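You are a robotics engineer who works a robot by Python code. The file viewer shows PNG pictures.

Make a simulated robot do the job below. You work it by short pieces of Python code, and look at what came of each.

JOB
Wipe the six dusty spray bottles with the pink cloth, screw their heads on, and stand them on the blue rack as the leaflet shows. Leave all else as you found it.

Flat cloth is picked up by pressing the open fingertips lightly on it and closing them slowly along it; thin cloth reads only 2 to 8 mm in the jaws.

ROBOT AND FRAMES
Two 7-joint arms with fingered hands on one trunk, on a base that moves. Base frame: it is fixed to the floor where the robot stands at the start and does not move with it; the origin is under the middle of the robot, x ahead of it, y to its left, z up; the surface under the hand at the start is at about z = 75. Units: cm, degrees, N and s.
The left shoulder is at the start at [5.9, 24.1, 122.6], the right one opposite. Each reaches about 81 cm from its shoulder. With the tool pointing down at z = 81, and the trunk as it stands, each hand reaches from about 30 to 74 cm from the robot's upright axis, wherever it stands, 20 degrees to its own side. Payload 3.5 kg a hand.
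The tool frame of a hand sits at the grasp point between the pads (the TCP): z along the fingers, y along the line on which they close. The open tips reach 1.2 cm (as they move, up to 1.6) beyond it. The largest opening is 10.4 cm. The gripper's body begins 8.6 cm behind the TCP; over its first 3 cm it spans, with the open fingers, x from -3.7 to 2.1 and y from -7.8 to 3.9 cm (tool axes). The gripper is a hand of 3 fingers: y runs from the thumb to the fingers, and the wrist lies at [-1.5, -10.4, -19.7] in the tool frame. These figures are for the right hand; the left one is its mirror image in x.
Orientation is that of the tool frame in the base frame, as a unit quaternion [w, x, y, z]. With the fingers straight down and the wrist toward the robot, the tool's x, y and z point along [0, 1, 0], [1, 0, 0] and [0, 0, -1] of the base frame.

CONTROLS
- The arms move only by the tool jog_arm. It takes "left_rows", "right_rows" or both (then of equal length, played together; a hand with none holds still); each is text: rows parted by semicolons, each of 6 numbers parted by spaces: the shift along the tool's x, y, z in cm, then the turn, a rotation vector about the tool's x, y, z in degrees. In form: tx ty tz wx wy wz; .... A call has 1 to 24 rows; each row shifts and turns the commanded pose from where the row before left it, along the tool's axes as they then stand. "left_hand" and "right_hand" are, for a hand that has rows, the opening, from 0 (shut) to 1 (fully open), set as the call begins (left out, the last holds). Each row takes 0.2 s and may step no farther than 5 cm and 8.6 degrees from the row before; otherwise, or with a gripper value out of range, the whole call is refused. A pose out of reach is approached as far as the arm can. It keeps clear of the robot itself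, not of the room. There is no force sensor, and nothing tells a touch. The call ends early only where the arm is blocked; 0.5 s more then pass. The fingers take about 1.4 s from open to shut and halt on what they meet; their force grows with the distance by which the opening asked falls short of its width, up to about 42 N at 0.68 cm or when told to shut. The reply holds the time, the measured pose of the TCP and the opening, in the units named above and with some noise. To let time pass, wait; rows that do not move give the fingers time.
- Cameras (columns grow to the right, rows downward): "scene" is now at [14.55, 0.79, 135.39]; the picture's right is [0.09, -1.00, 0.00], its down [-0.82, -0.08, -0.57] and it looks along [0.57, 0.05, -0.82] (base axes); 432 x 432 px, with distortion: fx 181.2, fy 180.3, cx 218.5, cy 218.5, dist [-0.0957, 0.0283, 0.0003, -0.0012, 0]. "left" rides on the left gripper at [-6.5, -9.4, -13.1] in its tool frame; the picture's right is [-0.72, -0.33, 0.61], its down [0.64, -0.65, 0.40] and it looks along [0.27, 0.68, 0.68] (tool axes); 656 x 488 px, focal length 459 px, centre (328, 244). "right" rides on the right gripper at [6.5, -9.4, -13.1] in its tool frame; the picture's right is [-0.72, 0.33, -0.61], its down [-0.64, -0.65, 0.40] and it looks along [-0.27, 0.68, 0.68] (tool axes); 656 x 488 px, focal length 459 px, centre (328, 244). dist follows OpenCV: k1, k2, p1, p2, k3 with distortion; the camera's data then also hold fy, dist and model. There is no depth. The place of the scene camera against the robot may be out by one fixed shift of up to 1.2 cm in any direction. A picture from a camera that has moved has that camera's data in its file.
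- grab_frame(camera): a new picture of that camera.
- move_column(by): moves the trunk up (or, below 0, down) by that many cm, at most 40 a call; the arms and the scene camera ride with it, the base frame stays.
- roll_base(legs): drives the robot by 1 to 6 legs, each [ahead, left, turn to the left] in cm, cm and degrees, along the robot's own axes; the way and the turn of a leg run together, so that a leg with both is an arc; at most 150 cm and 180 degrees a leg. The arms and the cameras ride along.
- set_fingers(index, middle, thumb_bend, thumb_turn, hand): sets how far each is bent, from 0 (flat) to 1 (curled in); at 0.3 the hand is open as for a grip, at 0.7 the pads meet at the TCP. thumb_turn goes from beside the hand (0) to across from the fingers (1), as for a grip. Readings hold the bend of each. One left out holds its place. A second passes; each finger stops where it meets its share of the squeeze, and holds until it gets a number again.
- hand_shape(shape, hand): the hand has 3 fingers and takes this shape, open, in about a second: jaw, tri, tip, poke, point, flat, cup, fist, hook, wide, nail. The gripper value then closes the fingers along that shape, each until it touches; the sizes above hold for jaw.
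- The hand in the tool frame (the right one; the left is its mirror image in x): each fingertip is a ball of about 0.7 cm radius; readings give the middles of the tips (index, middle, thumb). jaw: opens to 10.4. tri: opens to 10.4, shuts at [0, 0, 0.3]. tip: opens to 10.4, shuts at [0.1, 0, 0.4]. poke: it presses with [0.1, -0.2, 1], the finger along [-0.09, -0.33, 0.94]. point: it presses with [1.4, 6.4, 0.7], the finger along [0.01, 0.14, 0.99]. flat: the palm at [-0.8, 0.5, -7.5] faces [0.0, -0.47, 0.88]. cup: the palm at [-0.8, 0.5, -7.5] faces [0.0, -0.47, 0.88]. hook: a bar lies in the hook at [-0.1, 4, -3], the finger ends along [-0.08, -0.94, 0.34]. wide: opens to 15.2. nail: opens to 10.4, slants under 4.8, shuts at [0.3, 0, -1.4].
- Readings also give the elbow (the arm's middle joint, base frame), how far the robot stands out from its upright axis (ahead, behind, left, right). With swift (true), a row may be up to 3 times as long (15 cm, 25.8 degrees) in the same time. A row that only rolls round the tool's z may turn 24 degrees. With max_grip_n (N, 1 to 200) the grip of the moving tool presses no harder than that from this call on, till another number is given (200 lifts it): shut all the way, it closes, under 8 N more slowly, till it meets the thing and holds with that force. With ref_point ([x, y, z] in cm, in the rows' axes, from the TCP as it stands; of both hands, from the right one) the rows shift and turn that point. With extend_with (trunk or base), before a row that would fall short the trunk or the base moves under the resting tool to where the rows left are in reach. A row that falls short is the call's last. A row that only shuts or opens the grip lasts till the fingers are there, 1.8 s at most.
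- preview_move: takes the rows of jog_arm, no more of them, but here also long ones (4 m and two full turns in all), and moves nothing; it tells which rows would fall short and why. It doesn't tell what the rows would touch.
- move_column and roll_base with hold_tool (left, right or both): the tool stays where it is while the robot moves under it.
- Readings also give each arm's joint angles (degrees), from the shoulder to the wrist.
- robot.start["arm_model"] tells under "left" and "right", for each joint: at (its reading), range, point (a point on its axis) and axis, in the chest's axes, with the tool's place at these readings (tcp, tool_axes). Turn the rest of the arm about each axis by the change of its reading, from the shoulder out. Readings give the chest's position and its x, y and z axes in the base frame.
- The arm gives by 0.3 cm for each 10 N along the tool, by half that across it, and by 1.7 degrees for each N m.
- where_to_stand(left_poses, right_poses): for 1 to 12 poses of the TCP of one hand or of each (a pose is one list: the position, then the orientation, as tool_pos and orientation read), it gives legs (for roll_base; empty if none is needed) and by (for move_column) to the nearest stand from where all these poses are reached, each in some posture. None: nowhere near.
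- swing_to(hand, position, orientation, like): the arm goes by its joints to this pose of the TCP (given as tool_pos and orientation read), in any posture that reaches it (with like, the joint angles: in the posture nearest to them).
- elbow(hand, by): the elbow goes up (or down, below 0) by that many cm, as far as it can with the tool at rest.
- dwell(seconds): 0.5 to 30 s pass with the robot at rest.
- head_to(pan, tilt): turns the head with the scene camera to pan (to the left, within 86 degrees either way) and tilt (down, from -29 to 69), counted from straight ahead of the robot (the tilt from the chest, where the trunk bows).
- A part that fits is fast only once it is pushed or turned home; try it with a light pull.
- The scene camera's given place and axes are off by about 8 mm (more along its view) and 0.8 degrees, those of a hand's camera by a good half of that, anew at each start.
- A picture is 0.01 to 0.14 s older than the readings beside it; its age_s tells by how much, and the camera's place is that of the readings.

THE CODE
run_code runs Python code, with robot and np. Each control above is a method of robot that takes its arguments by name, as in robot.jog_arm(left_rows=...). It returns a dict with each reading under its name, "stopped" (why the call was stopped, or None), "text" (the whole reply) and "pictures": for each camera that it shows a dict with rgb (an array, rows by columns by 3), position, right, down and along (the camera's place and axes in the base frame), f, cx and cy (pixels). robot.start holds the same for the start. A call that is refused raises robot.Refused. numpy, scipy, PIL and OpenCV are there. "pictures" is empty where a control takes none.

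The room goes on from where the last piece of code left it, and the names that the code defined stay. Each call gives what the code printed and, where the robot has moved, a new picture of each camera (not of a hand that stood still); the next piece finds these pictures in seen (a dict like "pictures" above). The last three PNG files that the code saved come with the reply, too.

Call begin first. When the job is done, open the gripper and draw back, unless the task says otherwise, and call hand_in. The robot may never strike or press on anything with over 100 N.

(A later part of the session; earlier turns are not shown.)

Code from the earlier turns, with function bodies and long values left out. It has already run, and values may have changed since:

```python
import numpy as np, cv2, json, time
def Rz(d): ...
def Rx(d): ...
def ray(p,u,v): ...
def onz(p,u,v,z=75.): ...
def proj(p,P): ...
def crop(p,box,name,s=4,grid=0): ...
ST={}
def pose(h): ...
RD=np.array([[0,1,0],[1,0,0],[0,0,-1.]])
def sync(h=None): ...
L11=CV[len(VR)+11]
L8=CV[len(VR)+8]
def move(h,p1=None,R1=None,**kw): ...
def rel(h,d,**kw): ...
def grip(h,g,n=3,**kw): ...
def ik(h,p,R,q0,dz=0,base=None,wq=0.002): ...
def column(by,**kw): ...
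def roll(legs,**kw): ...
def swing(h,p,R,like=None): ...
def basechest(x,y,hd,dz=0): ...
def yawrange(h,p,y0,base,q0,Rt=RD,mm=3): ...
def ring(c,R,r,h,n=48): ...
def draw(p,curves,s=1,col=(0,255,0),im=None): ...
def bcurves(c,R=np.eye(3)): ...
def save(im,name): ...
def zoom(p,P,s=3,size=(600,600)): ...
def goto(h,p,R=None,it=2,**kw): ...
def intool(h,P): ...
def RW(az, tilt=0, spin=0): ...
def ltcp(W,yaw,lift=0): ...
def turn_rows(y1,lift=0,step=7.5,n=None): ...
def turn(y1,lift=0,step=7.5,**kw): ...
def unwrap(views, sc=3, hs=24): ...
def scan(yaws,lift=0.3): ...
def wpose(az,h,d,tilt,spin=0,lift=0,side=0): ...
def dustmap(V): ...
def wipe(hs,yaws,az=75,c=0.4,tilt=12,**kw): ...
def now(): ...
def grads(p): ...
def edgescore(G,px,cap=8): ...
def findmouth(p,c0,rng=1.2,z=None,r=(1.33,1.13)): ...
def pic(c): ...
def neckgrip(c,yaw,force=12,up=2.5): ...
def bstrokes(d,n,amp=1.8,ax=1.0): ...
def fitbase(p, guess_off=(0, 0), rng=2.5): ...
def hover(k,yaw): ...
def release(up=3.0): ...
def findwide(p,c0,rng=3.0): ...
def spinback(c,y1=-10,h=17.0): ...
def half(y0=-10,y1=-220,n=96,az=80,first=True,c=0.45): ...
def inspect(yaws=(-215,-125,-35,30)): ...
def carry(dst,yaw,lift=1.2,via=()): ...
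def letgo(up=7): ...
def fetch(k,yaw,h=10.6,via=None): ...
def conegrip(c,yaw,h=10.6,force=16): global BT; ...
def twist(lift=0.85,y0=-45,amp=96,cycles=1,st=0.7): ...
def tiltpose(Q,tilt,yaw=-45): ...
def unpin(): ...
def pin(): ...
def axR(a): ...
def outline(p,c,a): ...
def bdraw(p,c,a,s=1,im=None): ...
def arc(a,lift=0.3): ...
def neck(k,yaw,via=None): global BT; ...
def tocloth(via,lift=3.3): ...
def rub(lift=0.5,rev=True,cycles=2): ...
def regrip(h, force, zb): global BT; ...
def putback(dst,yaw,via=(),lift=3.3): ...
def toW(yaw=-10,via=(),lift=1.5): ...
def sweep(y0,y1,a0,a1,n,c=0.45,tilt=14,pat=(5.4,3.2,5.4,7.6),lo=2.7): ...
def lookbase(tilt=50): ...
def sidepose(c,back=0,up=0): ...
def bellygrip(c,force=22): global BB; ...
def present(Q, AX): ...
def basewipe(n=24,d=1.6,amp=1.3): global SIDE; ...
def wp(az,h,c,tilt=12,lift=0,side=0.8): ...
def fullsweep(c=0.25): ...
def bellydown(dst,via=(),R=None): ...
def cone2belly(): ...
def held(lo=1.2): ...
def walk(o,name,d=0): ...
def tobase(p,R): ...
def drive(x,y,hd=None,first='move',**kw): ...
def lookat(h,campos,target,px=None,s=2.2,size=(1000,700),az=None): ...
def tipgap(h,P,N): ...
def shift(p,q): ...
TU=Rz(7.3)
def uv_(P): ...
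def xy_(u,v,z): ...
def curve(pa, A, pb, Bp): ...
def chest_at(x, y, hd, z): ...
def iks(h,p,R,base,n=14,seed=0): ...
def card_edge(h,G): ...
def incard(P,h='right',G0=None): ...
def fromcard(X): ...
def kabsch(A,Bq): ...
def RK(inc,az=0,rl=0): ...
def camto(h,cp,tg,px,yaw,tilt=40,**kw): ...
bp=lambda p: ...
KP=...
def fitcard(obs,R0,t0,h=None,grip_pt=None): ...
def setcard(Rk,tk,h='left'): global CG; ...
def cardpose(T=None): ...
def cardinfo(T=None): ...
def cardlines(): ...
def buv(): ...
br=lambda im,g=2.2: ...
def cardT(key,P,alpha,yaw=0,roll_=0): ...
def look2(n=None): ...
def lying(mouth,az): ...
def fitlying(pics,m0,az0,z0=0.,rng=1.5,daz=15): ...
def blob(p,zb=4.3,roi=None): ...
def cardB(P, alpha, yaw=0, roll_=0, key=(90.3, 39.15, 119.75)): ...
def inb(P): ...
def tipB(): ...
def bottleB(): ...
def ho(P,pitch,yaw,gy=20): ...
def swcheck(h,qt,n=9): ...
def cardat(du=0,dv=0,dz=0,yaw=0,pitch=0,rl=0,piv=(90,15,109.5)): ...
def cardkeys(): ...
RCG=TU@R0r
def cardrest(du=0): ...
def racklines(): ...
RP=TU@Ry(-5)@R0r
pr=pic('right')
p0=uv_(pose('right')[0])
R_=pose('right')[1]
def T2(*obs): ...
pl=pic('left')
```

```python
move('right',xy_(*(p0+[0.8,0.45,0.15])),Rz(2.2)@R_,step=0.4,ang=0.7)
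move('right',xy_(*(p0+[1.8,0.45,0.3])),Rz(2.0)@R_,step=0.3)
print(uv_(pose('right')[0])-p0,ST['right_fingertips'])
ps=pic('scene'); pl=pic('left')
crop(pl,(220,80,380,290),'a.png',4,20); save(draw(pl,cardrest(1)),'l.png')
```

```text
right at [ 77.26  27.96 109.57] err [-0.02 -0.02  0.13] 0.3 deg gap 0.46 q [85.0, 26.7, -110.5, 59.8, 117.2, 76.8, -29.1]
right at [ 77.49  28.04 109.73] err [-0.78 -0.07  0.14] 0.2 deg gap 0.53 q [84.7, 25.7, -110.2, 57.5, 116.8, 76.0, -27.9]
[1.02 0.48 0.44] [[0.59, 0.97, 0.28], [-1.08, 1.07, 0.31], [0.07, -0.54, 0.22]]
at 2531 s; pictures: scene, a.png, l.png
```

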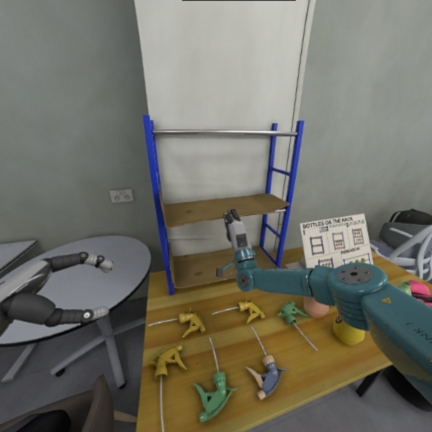

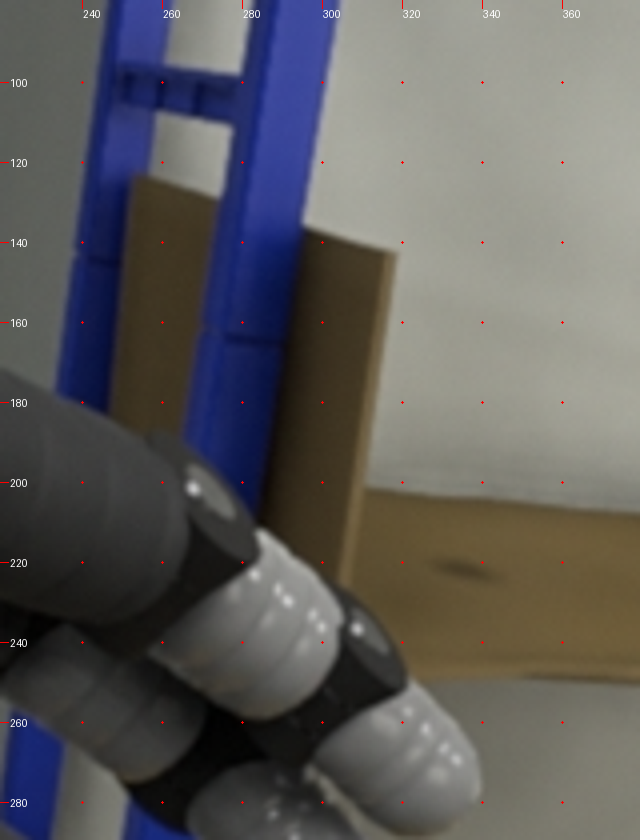

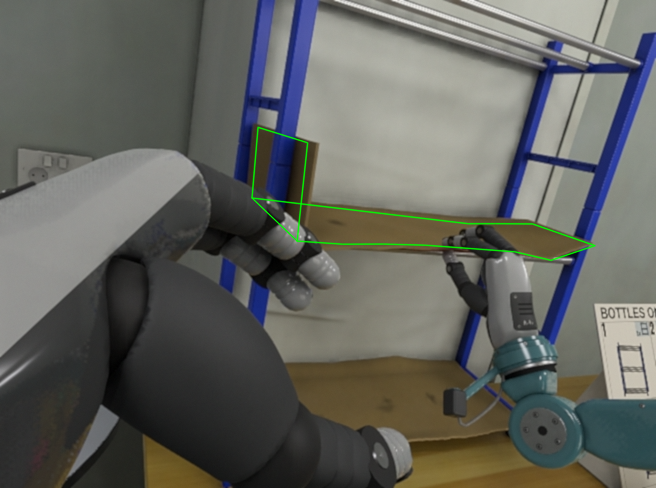

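```python
move('right',xy_(*(p0+[0.3,0.45,0.1])),Rz(2.0)@R_,step=0.5)
move('right',xy_(*(p0+[0.2,0.3,0.05])),Rz(0.6)@R_,step=0.3,ang=0.5)
print(uv_(pose('right')[0])-p0,ST['right_fingertips'])
pl=pic('left')
crop(pl,(220,80,380,290),'a.png',4,20); save(draw(pl,cardrest(0)),'l.png')
```

```text
right at [ 76.66  27.85 109.46] err [-0.12 -0.06  0.07] 0.5 deg gap 0.5 q [84.7, 27.9, -109.7, 62.2, 116.6, 77.1, -30.4]
right at [ 76.6  27.7 109.4] err [-0.1  -0.05  0.06] 0.4 deg gap 0.49 q [84.4, 27.9, -109.3, 62.6, 117.0, 77.9, -31.9]
[0.09 0.26 0.11] [[0.59, 0.97, 0.28], [-1.08, 1.07, 0.31], [0.07, -0.54, 0.22]]
at 2533 s; pictures: scene, right, a.png, l.png
```

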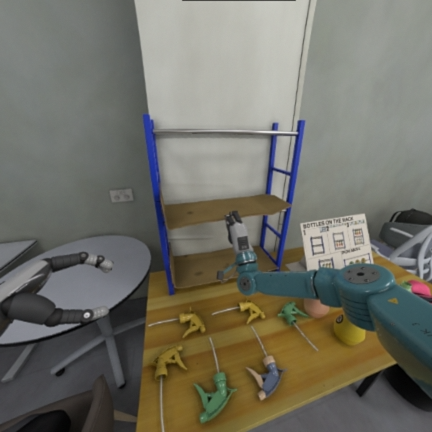

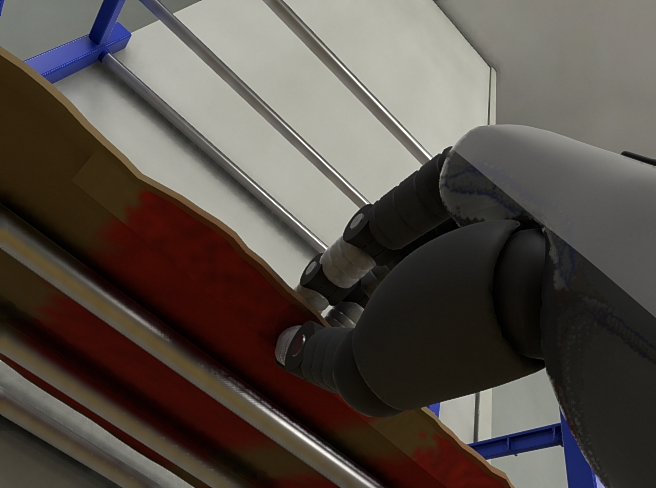

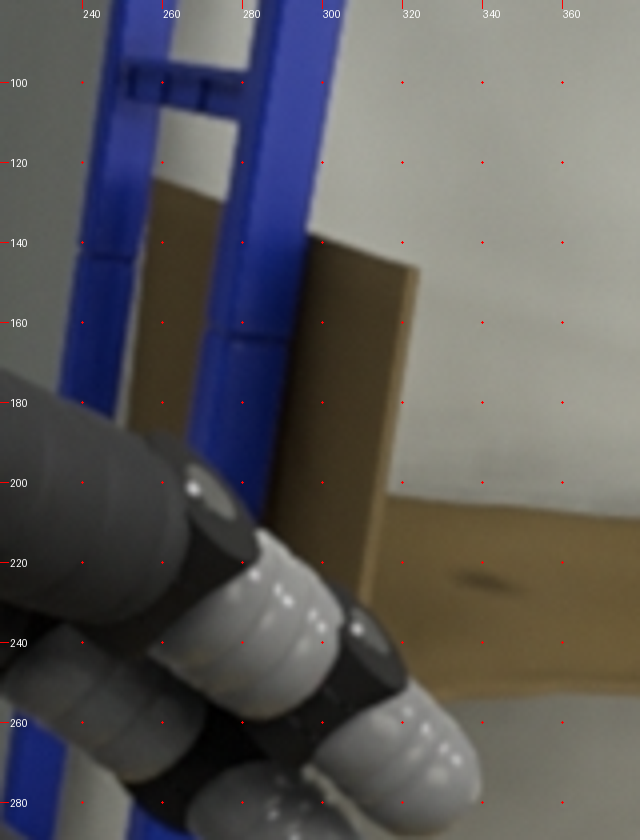

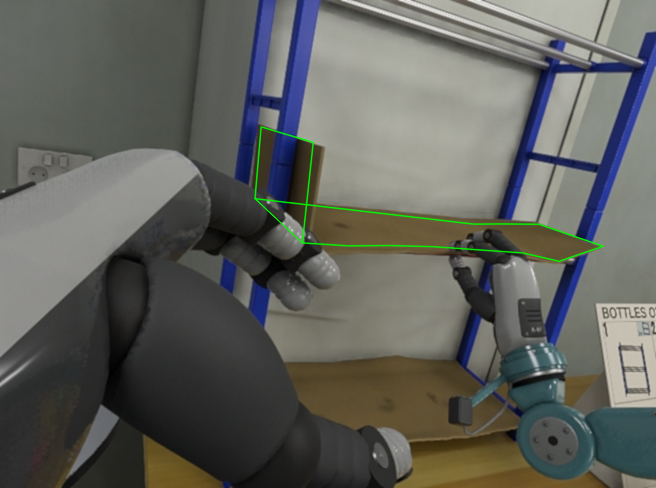

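```python
move('right',xy_(*(p0+[0.1,0.3,0.0])),Rz(-1.9)@R_,step=0.3,ang=0.6)
print(uv_(pose('right')[0])-p0,ST['right_fingertips'])
pl=pic('left')
crop(pl,(220,80,380,290),'a.png',4,20); save(draw(pl,cardrest(-1)),'l.png')
```

```text
right at [ 76.43  27.65 109.22] err [-0.17 -0.09 -0.07] 0.5 deg gap 0.5 q [84.2, 26.9, -109.7, 62.5, 119.4, 79.4, -34.7]
[-0.08  0.23 -0.07] [[0.59, 0.97, 0.28], [-1.08, 1.07, 0.31], [0.07, -0.54, 0.22]]
at 2534 s; pictures: scene, a.png, l.png
```

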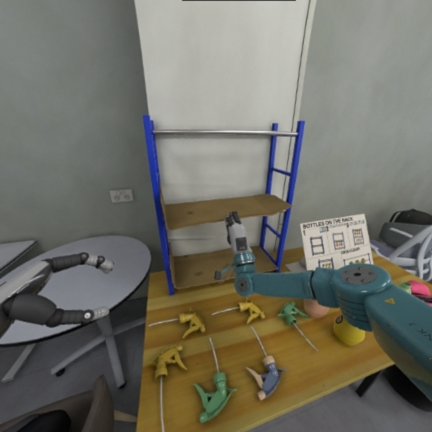

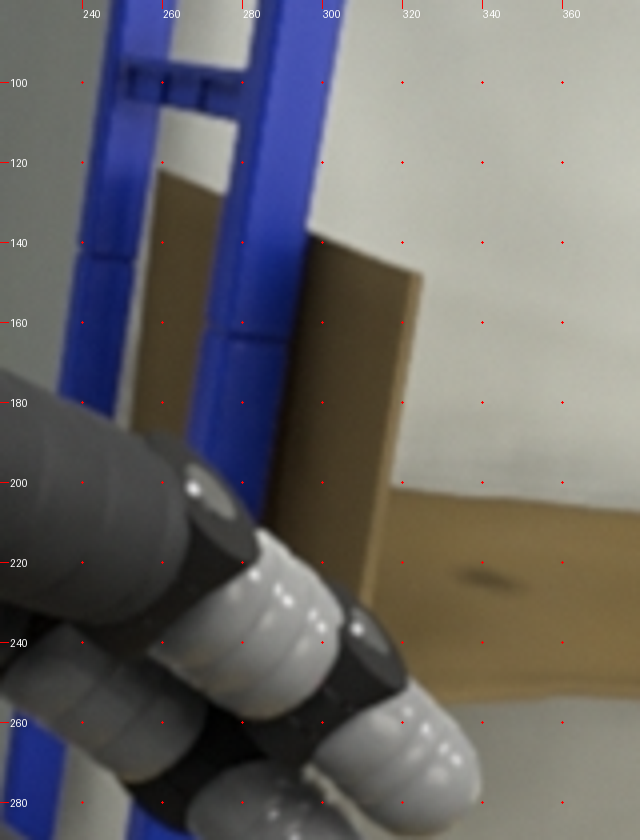

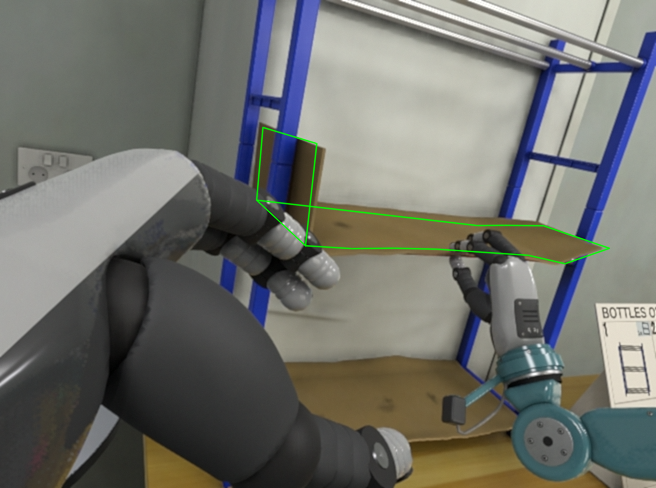

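```python
move('right',xy_(*(p0+[0.15,0.3,0.0])),Rz(-4.4)@R_,step=0.3,ang=0.6)
print(uv_(pose('right')[0])-p0,ST['right_fingertips'])
pl=pic('left')
crop(pl,(220,80,380,290),'a.png',4,20); save(draw(pl,cardrest(-1)),'l.png')
```

```text
right at [ 76.47  27.65 109.21] err [-0.18 -0.1  -0.08] 0.4 deg gap 0.5 q [83.7, 26.0, -108.7, 62.2, 120.6, 80.4, -37.4]
[-0.04  0.23 -0.08] [[0.59, 0.97, 0.28], [-1.07, 1.03, 0.22], [0.03, -0.5, 0.16]]
at 2536 s; pictures: scene, a.png, l.png
```

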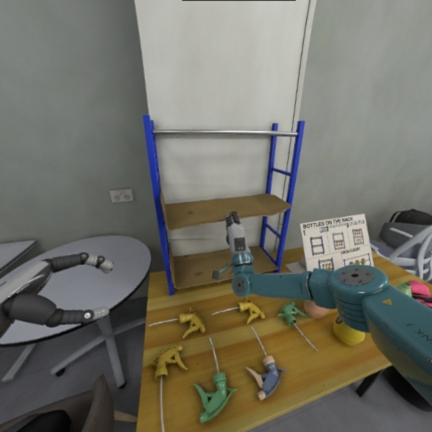

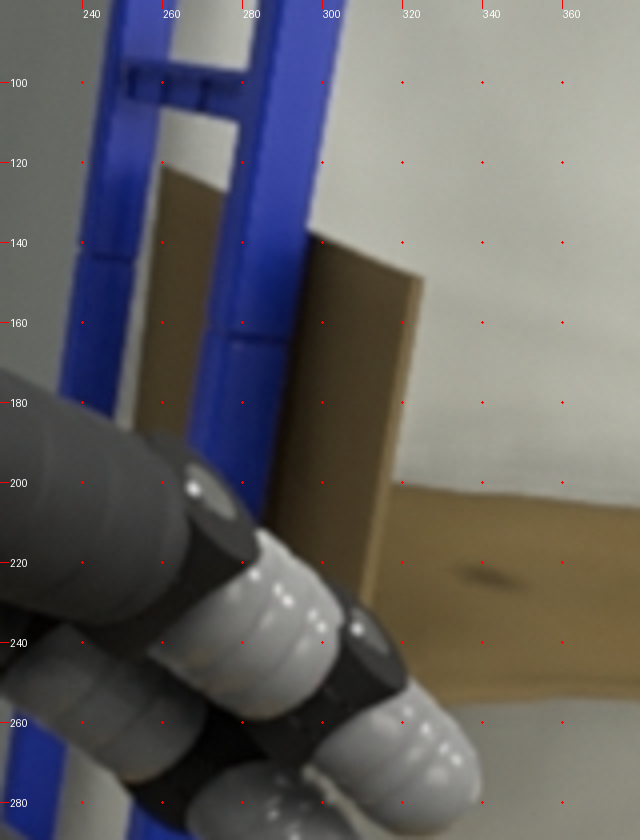

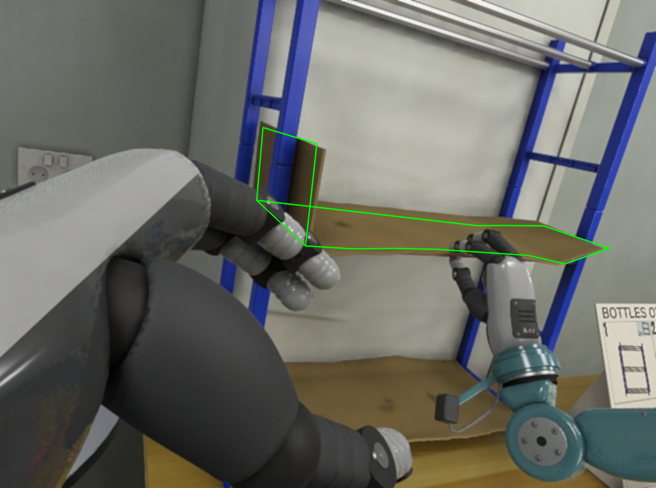

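```python
print('bottom card RF',uv_(onz(pl,530,424,80.6)).round(1))
cands=[(k,v) for k,v in list(globals().items()) if isinstance(v,dict) and 'rgb' in v and 'position' in v]
print(len(cands))
for k,v in cands:
    try:
        a=proj(v,xy_(80,-8,111)); b=proj(v,xy_(90,39,115)); H,W=v['rgb'].shape[:2]
        dz=np.dot(xy_(85,15,110)-np.array(v['position']),v['along'])
        ina=0<a[0]<W and 0<a[1]<H and dz>0; inb_=0<b[0]<W and 0<b[1]<H and dz>0
        if ina or inb_: print(k,W,uv_(v['position']).round(0),ina,inb_)
    except Exception as e: pass
s0=robot.start['pictures']['scene']; print(proj(s0,xy_(80,-8,111)))
```

```text
bottom card RF [80.6 -7.6 80.6]
53
S0 432 [ 15.  -1. 135.] True True
x 656 [-16.  50. 101.] True False
SC 432 [ 15.  -1. 135.] True True
L11 656 [ 40.  -8. 116.] True False
L8 656 [ 46.   8. 116.] True False
pl 656 [ 36.  56. 122.] True True
pr 656 [ 58.  -5. 118.] True False
ps 432 [ 24.  36. 136.] True True
[232.71  98.48]
at 2536 s; pictures: none, as the robot has not moved
```

```python
RU=0; L0=racklines(); RU=2.0
save(draw(L11,cardrest(0)+L0),'a.png'); save(draw(L8,cardrest(0)+L0),'b.png')
im=draw(s0,cardrest(0),s=5); 
from PIL import Image
im=np.array(im); save(im[250:650,500:1300],'c.png')
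```

```text
at 2536 s; pictures: a.png, b.png, c.png
```

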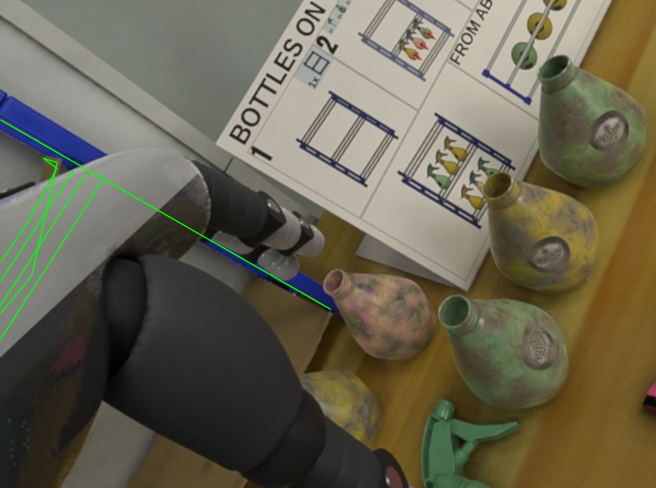

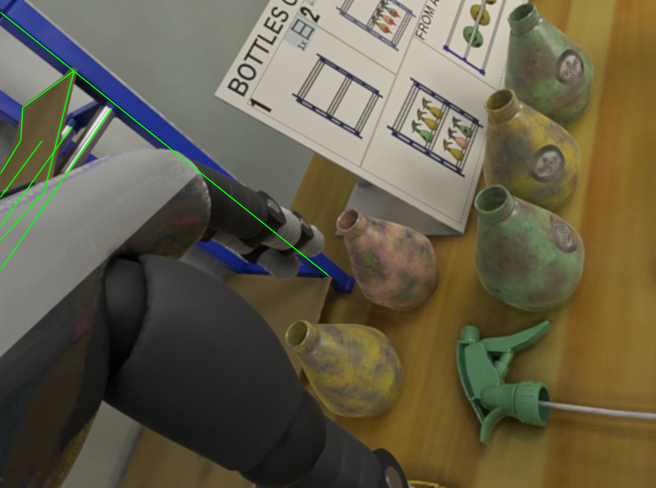

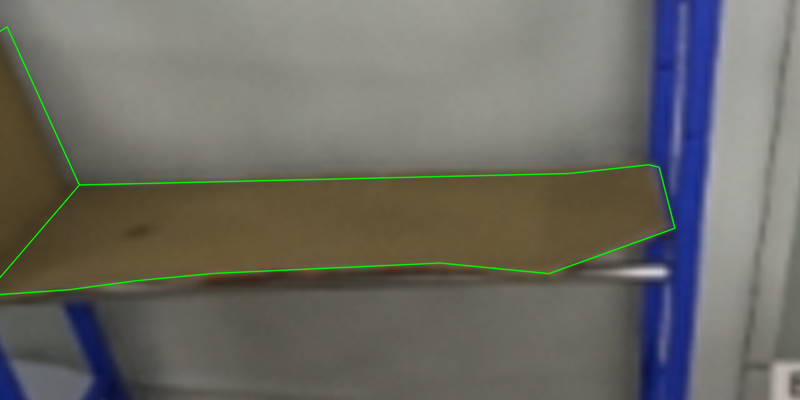

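```python
move('right',xy_(*(p0+[0.2,-0.15,0.05])),Rz(-4.4)@R_,step=0.2,ang=0.6)
print(uv_(pose('right')[0])-p0,ST['right_fingertips'])
pl=pic('left'); ps=pic('scene')
crop(pl,(220,80,380,290),'a.png',4,20); crop(pl,(480,190,656,300),'c.png',5,20); crop(ps,(150,175,310,240),'b.png',6,10)
```

```text
right at [ 76.58  27.32 109.28] err [-0.18  0.01 -0.06] 0.3 deg gap 0.52 q [83.7, 26.5, -108.7, 62.2, 120.3, 80.2, -37.0]
[ 0.03 -0.11 -0.01] [[0.59, 0.97, 0.28], [-1.07, 1.03, 0.22], [0.12, -0.52, 0.32]]
at 2536 s; pictures: scene, right, a.png, c.png, b.png
```

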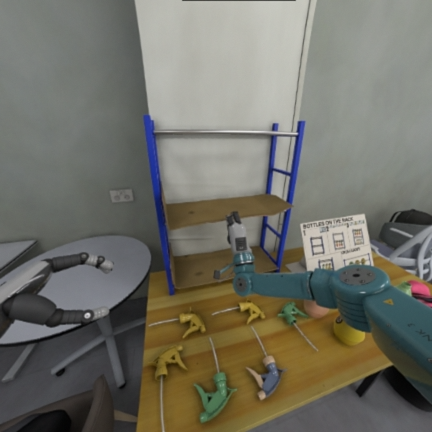

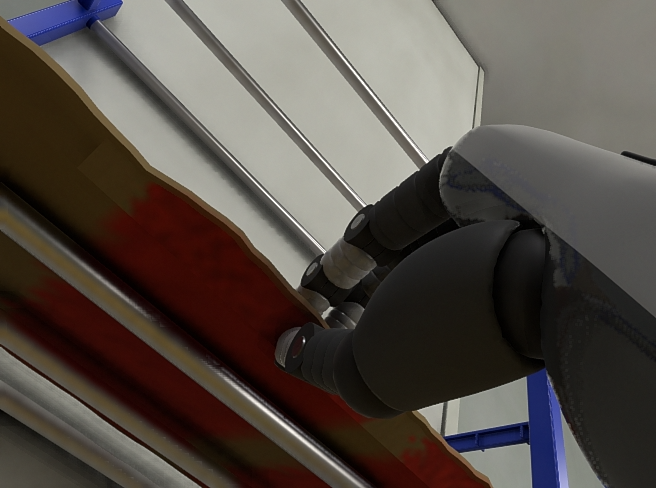

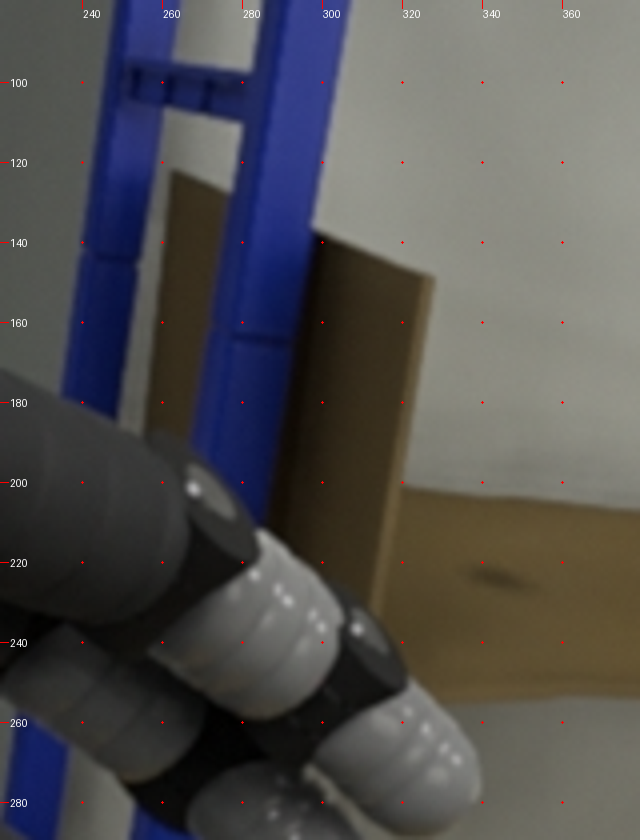

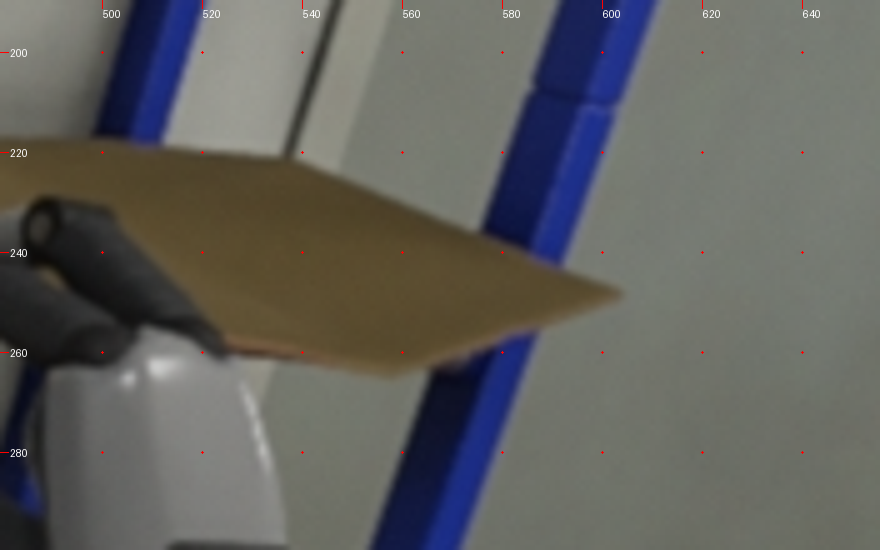

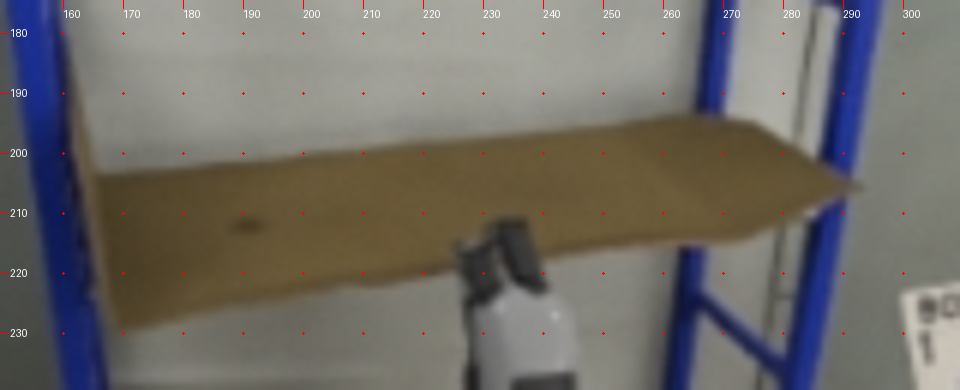

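```python
move('right',xy_(*(p0+[1.25,-0.15,0.15])),Rz(-4.4)@R_,step=0.3,ang=0.6)
print(uv_(pose('right')[0])-p0,ST['right_fingertips'])
grip('right',0.15,n=3); grip('right',0.3,n=3)
rel('right',TU@np.array([-7,0,0]),step=2)
move('right',xy_(73,31,109.2),RP,step=3)
pl=pic('left'); ps=pic('scene')
crop(pl,(220,80,380,290),'a.png',4,20); crop(pl,(480,190,656,300),'c.png',5,20); crop(ps,(150,175,310,240),'b.png',6,10)
```

```text
right at [ 77.65  27.35 109.47] err [-0.15 -0.09  0.03] 0.3 deg gap 0.53 q [83.5, 24.6, -108.2, 58.0, 120.1, 78.6, -35.3]
[ 1.09 -0.22  0.18] [[0.59, 0.97, 0.28], [-1.07, 1.03, 0.22], [0.12, -0.52, 0.32]]
right gap 1.48 tips [[0.56, 1.49, 0.42], [-1.14, 1.5, 0.45], [0.0, -1.47, 0.28]] bend [0.65, 0.64, 0.65, 1.0]
right gap 3.03 tips [[0.66, 2.26, 0.41], [-1.13, 2.3, 0.38], [0.02, -2.29, 0.29]] bend [0.58, 0.58, 0.59, 1.0]
right at [ 70.79  26.36 109.38] err [-0.07 -0.19 -0.06] 0.3 deg gap 3.03 q [83.8, 36.0, -109.2, 83.3, 118.7, 87.4, -47.0]
right at [ 68.36  39.97 109.12] err [-0.11 -0.05 -0.08] 0.2 deg gap 3.03 q [82.5, 18.3, -108.2, 77.3, 121.2, 89.7, -54.1]
at 2543 s; pictures: scene, right, a.png, c.png, b.png
```

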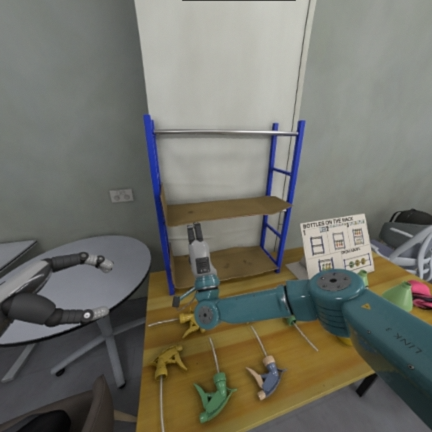

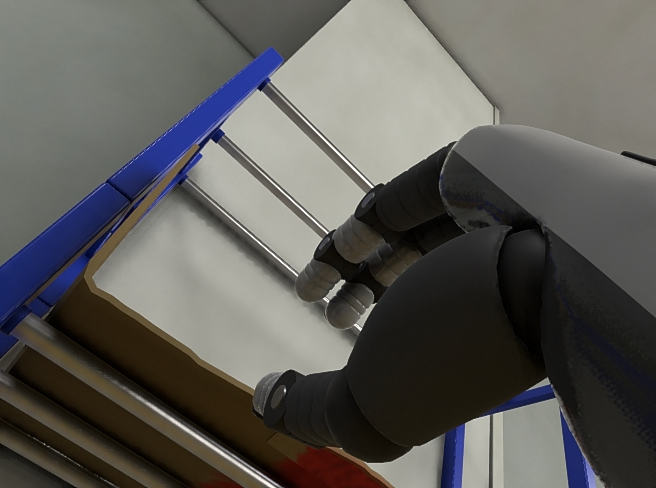

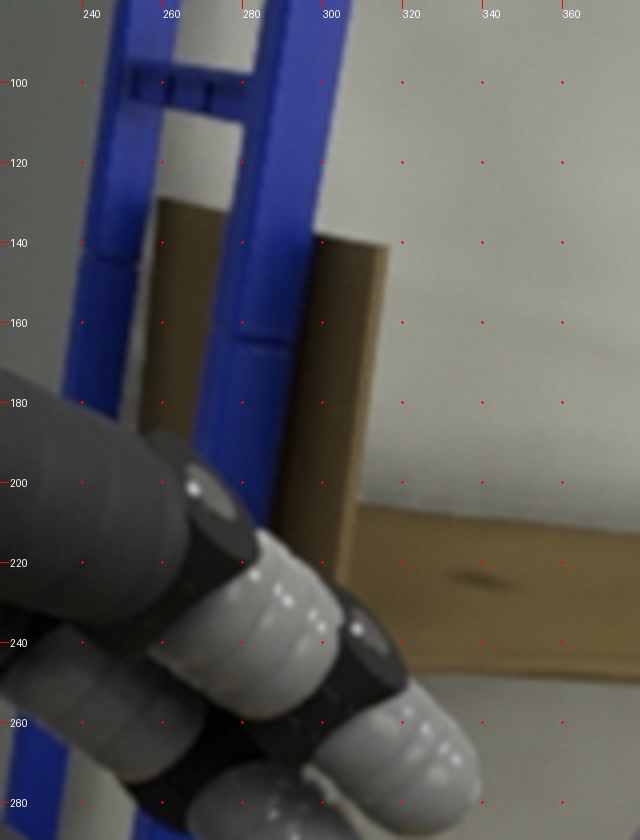

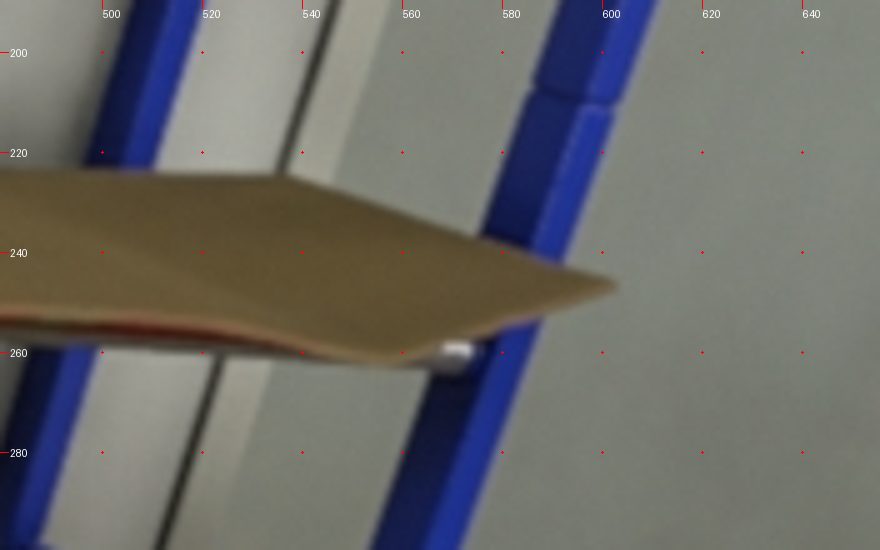

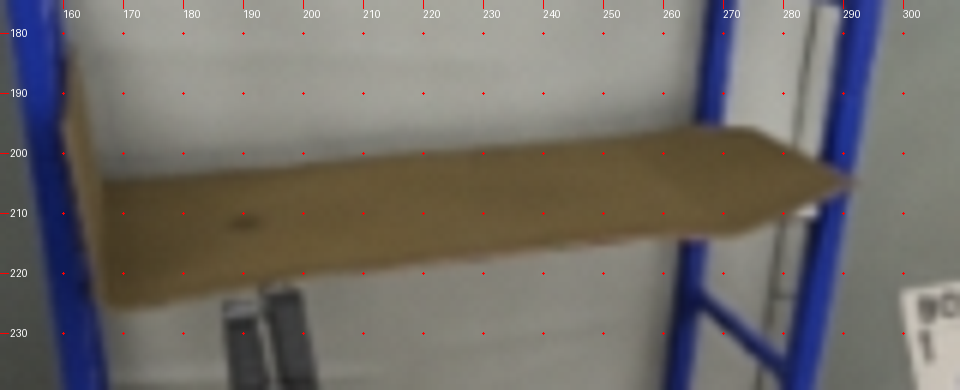

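```python
obs=[(pl,'FTr',(259,128.7)),(pl,'FTf',(315,141)),(pl,'RF',(603.5,246.5)),(pl,'crest',(536,224.5)),(pl,'kink',(557,262)),(ps,'Bf',(167.5,225.7)),(ps,'RF',(292,205)),(ps,'kink',(272,213.5)),(ps,'crest',(275,196))]
Rk,tk=fitcard(obs,TU.copy(),xy_(0,0,0))
print({k:uv_(Rk@np.array(v)+tk).round(1).tolist() for k,v in KP.items()})
e=uv_(Rk@np.array([80.3,31,109.45])+tk); print(e)
goto('right',xy_(e[0]+0.7,31,e[2]-0.45),RP,it=2,step=1.5)
grip('right',0.0,n=6,max_grip_n=10)
print(ST['right_fingertips'])
sync('right'); p0=uv_(pose('right')[0]); R_=pose('right')[1]
move('right',xy_(*(p0+[1.1,-0.05,0.1])),Rz(-1)@R_,step=0.3)
print(uv_(pose('right')[0])-p0)
pl=pic('left'); ps=pic('scene')
crop(pl,(220,80,380,290),'a.png',4,20); crop(pl,(480,190,656,300),'c.png',5,20)
```

```text
res [-0.5 -0.6 -0.2  0.3 -1.6 -0.2  0.2  0.9  1.7  0.3  0.5 -0.7  0.  -0.8  1.1 -0.3  0.1 -0.1]
{'FTf': [79.3, 39.2, 120.1], 'FTr': [99.9, 39.6, 119.4], 'Bf': [79.1, 38.8, 109.5], 'Br': [99.8, 39.2, 109.1], 'kink': [79.4, -0.1, 109.3], 'crest': [91.9, -8.1, 111.7], 'RF': [79.8, -8.4, 112.0], 'RC': [100.1, -7.9, 109.3]}
[ 79.56  31.1  109.57]
right goto [ 75.58  41.   109.1 ] err [-0.09  0.05 -0.02] 0.1 q [81.5, 7.1, -106.6, 48.0, 121.1, 78.1, -39.6]
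right gap 0.3 tips [[0.54, 0.98, 0.5], [-1.14, 1.05, 0.36], [0.03, -0.7, 0.32]] bend [0.68, 0.67, 0.71, 1.0]
[[0.54, 0.98, 0.5], [-1.14, 1.05, 0.36], [0.03, -0.7, 0.32]]
right at [ 76.91  41.3  109.31] err [ 0.21  0.12 -0.05] 0.1 deg gap 0.3 q [81.0, 4.0, -106.2, 40.9, 120.7, 75.7, -37.4]
[1.33 0.04 0.05]
at 2552 s; pictures: scene, right, a.png, c.png
```

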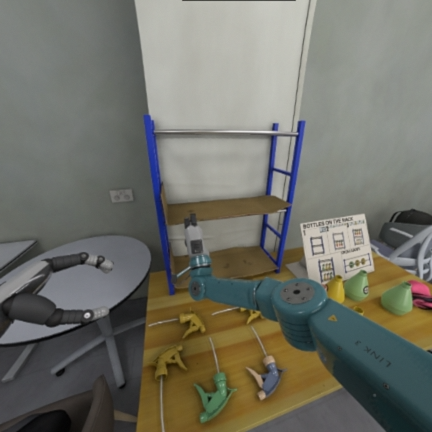

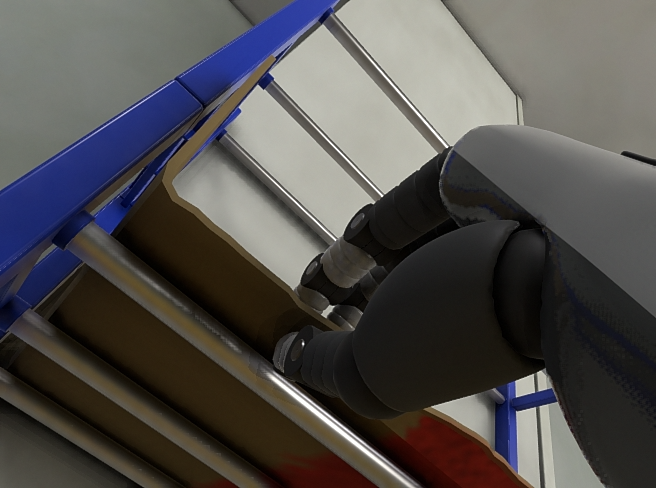

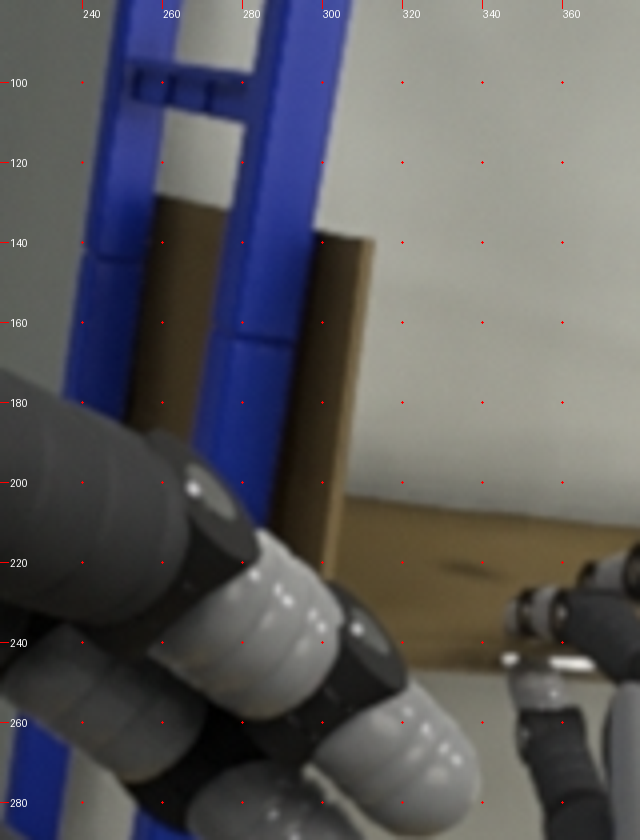

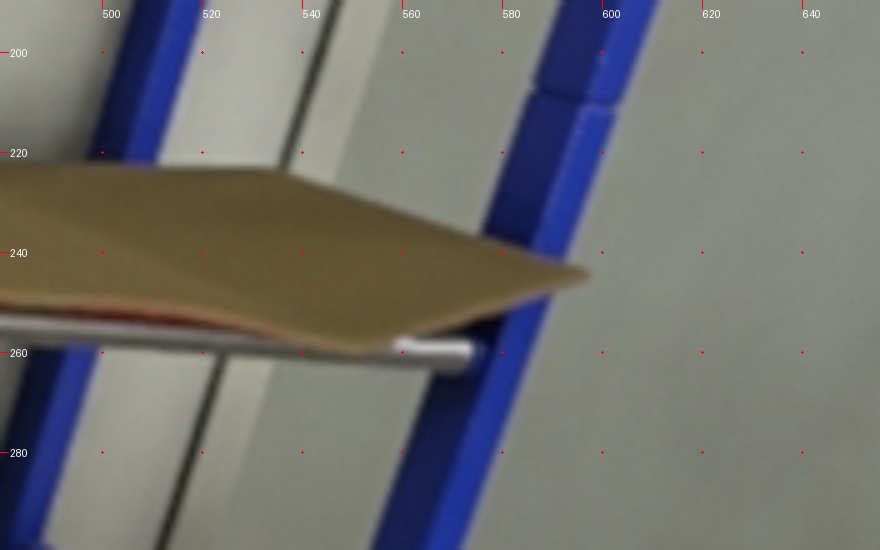

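```python
move('right',xy_(*(p0+[1.5,-0.05,0.15])),Rz(-1)@R_,step=0.2)
print(uv_(pose('right')[0])-p0)
grip('right',0.15,n=3); grip('right',0.3,n=3)
rel('right',TU@np.array([-10,0,0]),step=2)
move('right',xy_(62,8,106),RCG,step=3.5)
pl=pic('left'); ps=pic('scene')
save(draw(pl,cardrest(1.2)),'l.png'); save(draw(ps,cardrest(1.2),s=2),'s.png'); print(now())
```

```text
right at [ 76.92  41.02 109.35] err [-0.17 -0.21 -0.06] 0.1 deg gap 0.28 q [80.9, 3.5, -106.1, 39.5, 120.5, 75.2, -36.7]
[ 1.3  -0.24  0.09]
right gap 1.51 tips [[0.64, 1.48, 0.37], [-1.1, 1.4, 0.43], [-0.02, -1.61, 0.26]] bend [0.64, 0.64, 0.64, 1.0]
right gap 3.08 tips [[0.63, 2.37, 0.38], [-1.09, 2.28, 0.4], [-0.04, -2.25, 0.22]] bend [0.58, 0.58, 0.58, 1.0]
right at [ 67.23  39.87 109.37] err [ 0.05 -0.09 -0.04] 0.1 deg gap 3.08 q [81.9, 19.2, -107.5, 80.3, 120.6, 90.8, -57.3]
right at [ 60.38  15.8  105.94] err [-0.1  -0.01 -0.06] 0.2 deg gap 3.08 q [83.1, 62.0, -118.3, 108.5, 107.9, 89.9, -42.2]
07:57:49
at 2559 s; pictures: scene, right, l.png, s.png
```

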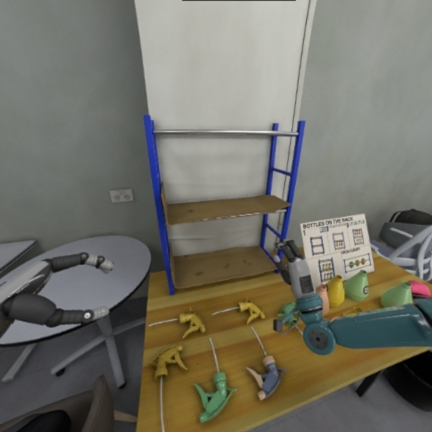

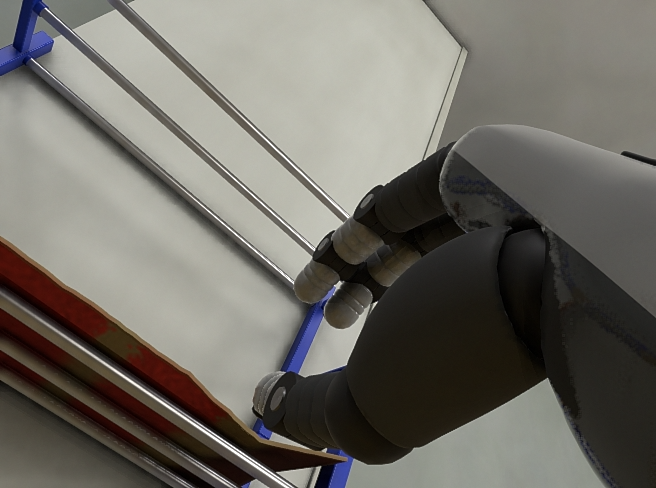

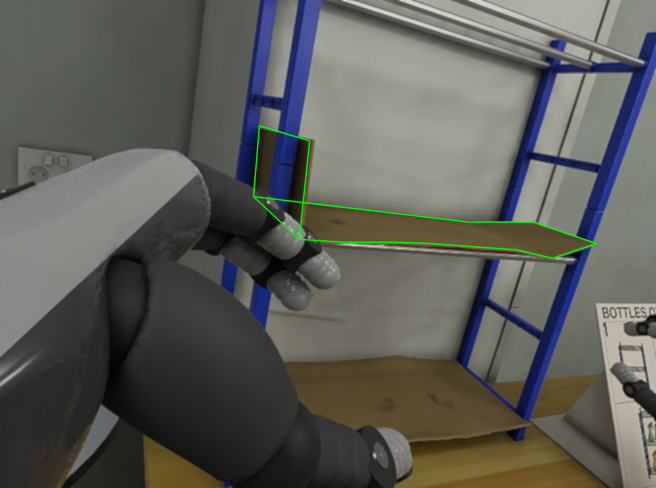

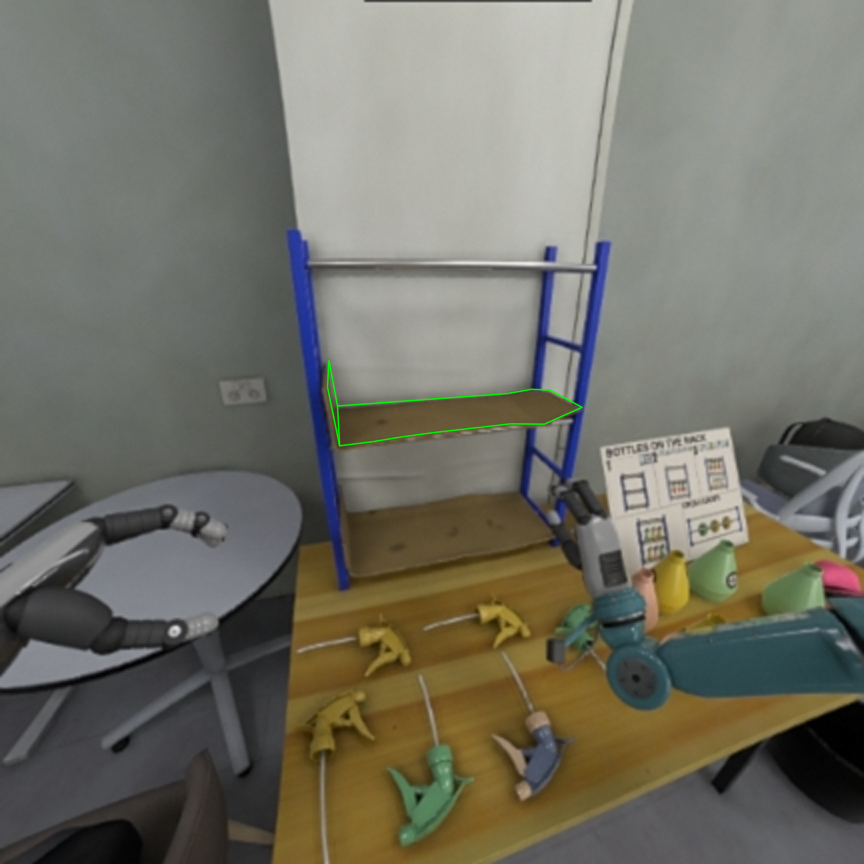

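```python
t_=xy_(-24,39.5,0); drive(t_[0],t_[1],7.3); print(buv(),ST['robot x, y, heading'])
RB=Rz(ST['robot x, y, heading'][2])
for h,sg in (('right',-1),('left',1)):
    p,R=tobase((42,sg*26,85),RD@Rx(20))
    qt,e,m=ik(h,p,R,np.array([25,18,-8,110,12,-90,20.])); print(h,qt.round(0),e,m); swcheck(h,qt)
print(ST['trunk travel left (down, up)'],ST['chest position'])
r=robot.head_to(pan=-25,tilt=60)
```

```text
base [-29.14, 35.69, 7.5] L [ 13.95  50.52 114.64] R [ 31.34  11.92 105.97]
[-24.37  39.1 ] [-29.14, 35.69, 7.5]
right [ 49.  58. -53. 121.  52. -85.  53.] 0.0010315616693088656 23.487169629881578
0.0 [ 57. -31. 106.] | 0.12 [ 57. -22. 104.] | 0.25 [ 55. -15. 101.] | 0.38 [ 51. -10.  97.] | 0.5 [48. -9. 93.] | 0.62 [ 46. -10.  90.] | 0.75 [ 44. -14.  87.] | 0.88 [ 43. -19.  85.] | 1.0 [ 42. -26.  85.] | 
left [ 49.  58. -54. 121.  51. -85.  54.] 0.0010470329786298623 23.081821001760574
0.0 [ 45.   9. 115.] | 0.12 [ 46.  10. 110.] | 0.25 [ 46.  11. 106.] | 0.38 [ 47.  12. 102.] | 0.5 [46. 14. 98.] | 0.62 [46. 16. 94.] | 0.75 [45. 19. 90.] | 0.88 [44. 23. 87.] | 1.0 [42. 26. 85.] | 
[-28.0, 47.4] [-23.86, 36.57, 118.69]
at 2564 s; pictures: scene, right, left
```

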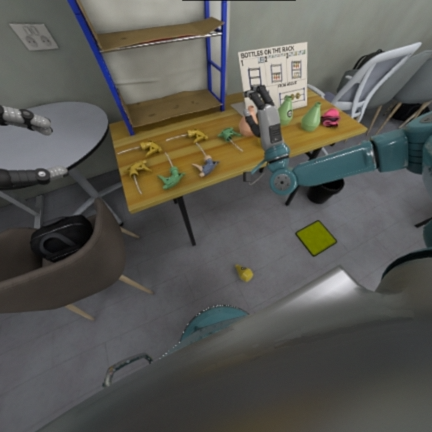

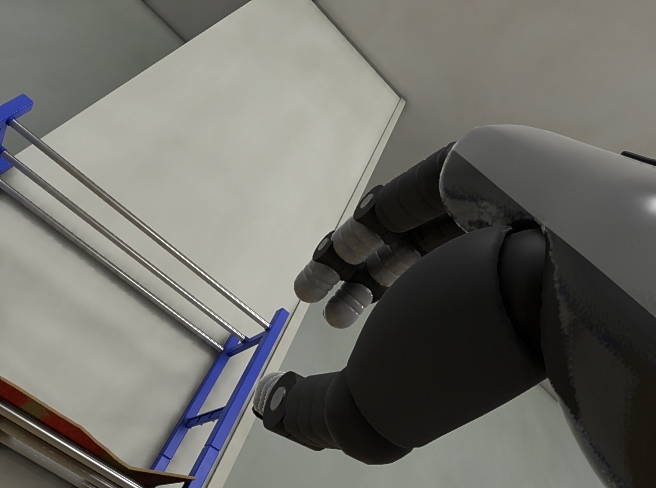

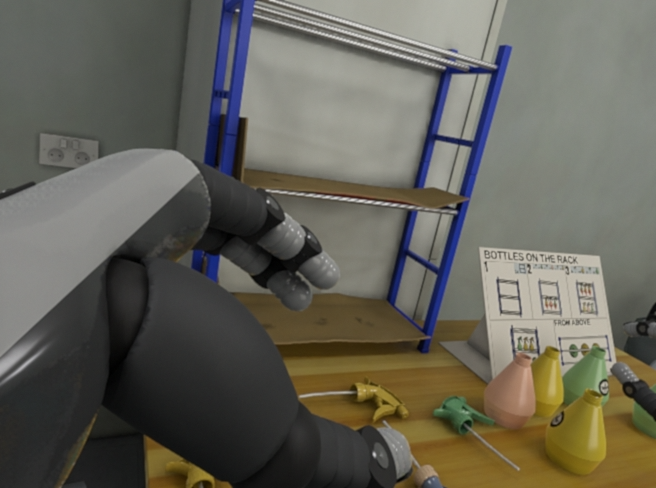

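```python
p,R=tobase((42,-26,85),RD@Rx(20)); swing('right',p,R,like=[25,18,-8,110,12,-90,20]); sync('right')
p,R=tobase((42,12,92),Rz(-25)@RD@Rx(20)); swing('left',p,R,like=[25,18,-8,110,12,-90,20]); sync('left')
t_=xy_(-23.3,31.3,0); drive(t_[0],t_[1],7.3); print(buv(),ST['robot x, y, heading'])
RB=Rz(ST['robot x, y, heading'][2])
for h,P,R in (('right',(36,-26,58),RD@Rx(20)),('left',(42,8,66),Rz(-25)@RD@Rx(20))):
    p,R=tobase(P,R); move(h,p,R)
ps=pic('scene'); save(ps['rgb'],'s.png')
```

```text
right swung to [15.87 15.36 84.9 ] (array([-0.02, -0.03, -0.1 ]), np.float64(0.11287128430479228)) [24.9, 34.3, -16.9, 120.8, 34.0, -106.0, 30.8]
left swung to [10.92 53.04 91.97] (array([-0.01, -0.03, -0.03]), np.float64(0.08291502586072468)) [52.3, 26.4, -44.3, 120.0, 47.3, -110.9, 36.7]
base [-26.36, 28.08, 7.0] L [13.19 45.12 92.02] R [18.    7.58 85.04]
[-22.58  31.2 ] [-26.36, 28.08, 7.0]
right at [12.5   6.44 58.05] err [-0.04 -0.22  0.05] 0.3 deg gap 3.08 q [6.0, 26.5, -25.6, 86.0, 16.1, -57.4, 25.1]
left at [14.41 41.07 65.98] err [ 0.06 -0.07 -0.02] 0.1 deg gap 6.18 q [38.6, 19.5, -63.9, 83.7, 27.0, -68.0, 31.1]
at 2578 s; pictures: scene, right, left, s.png
```

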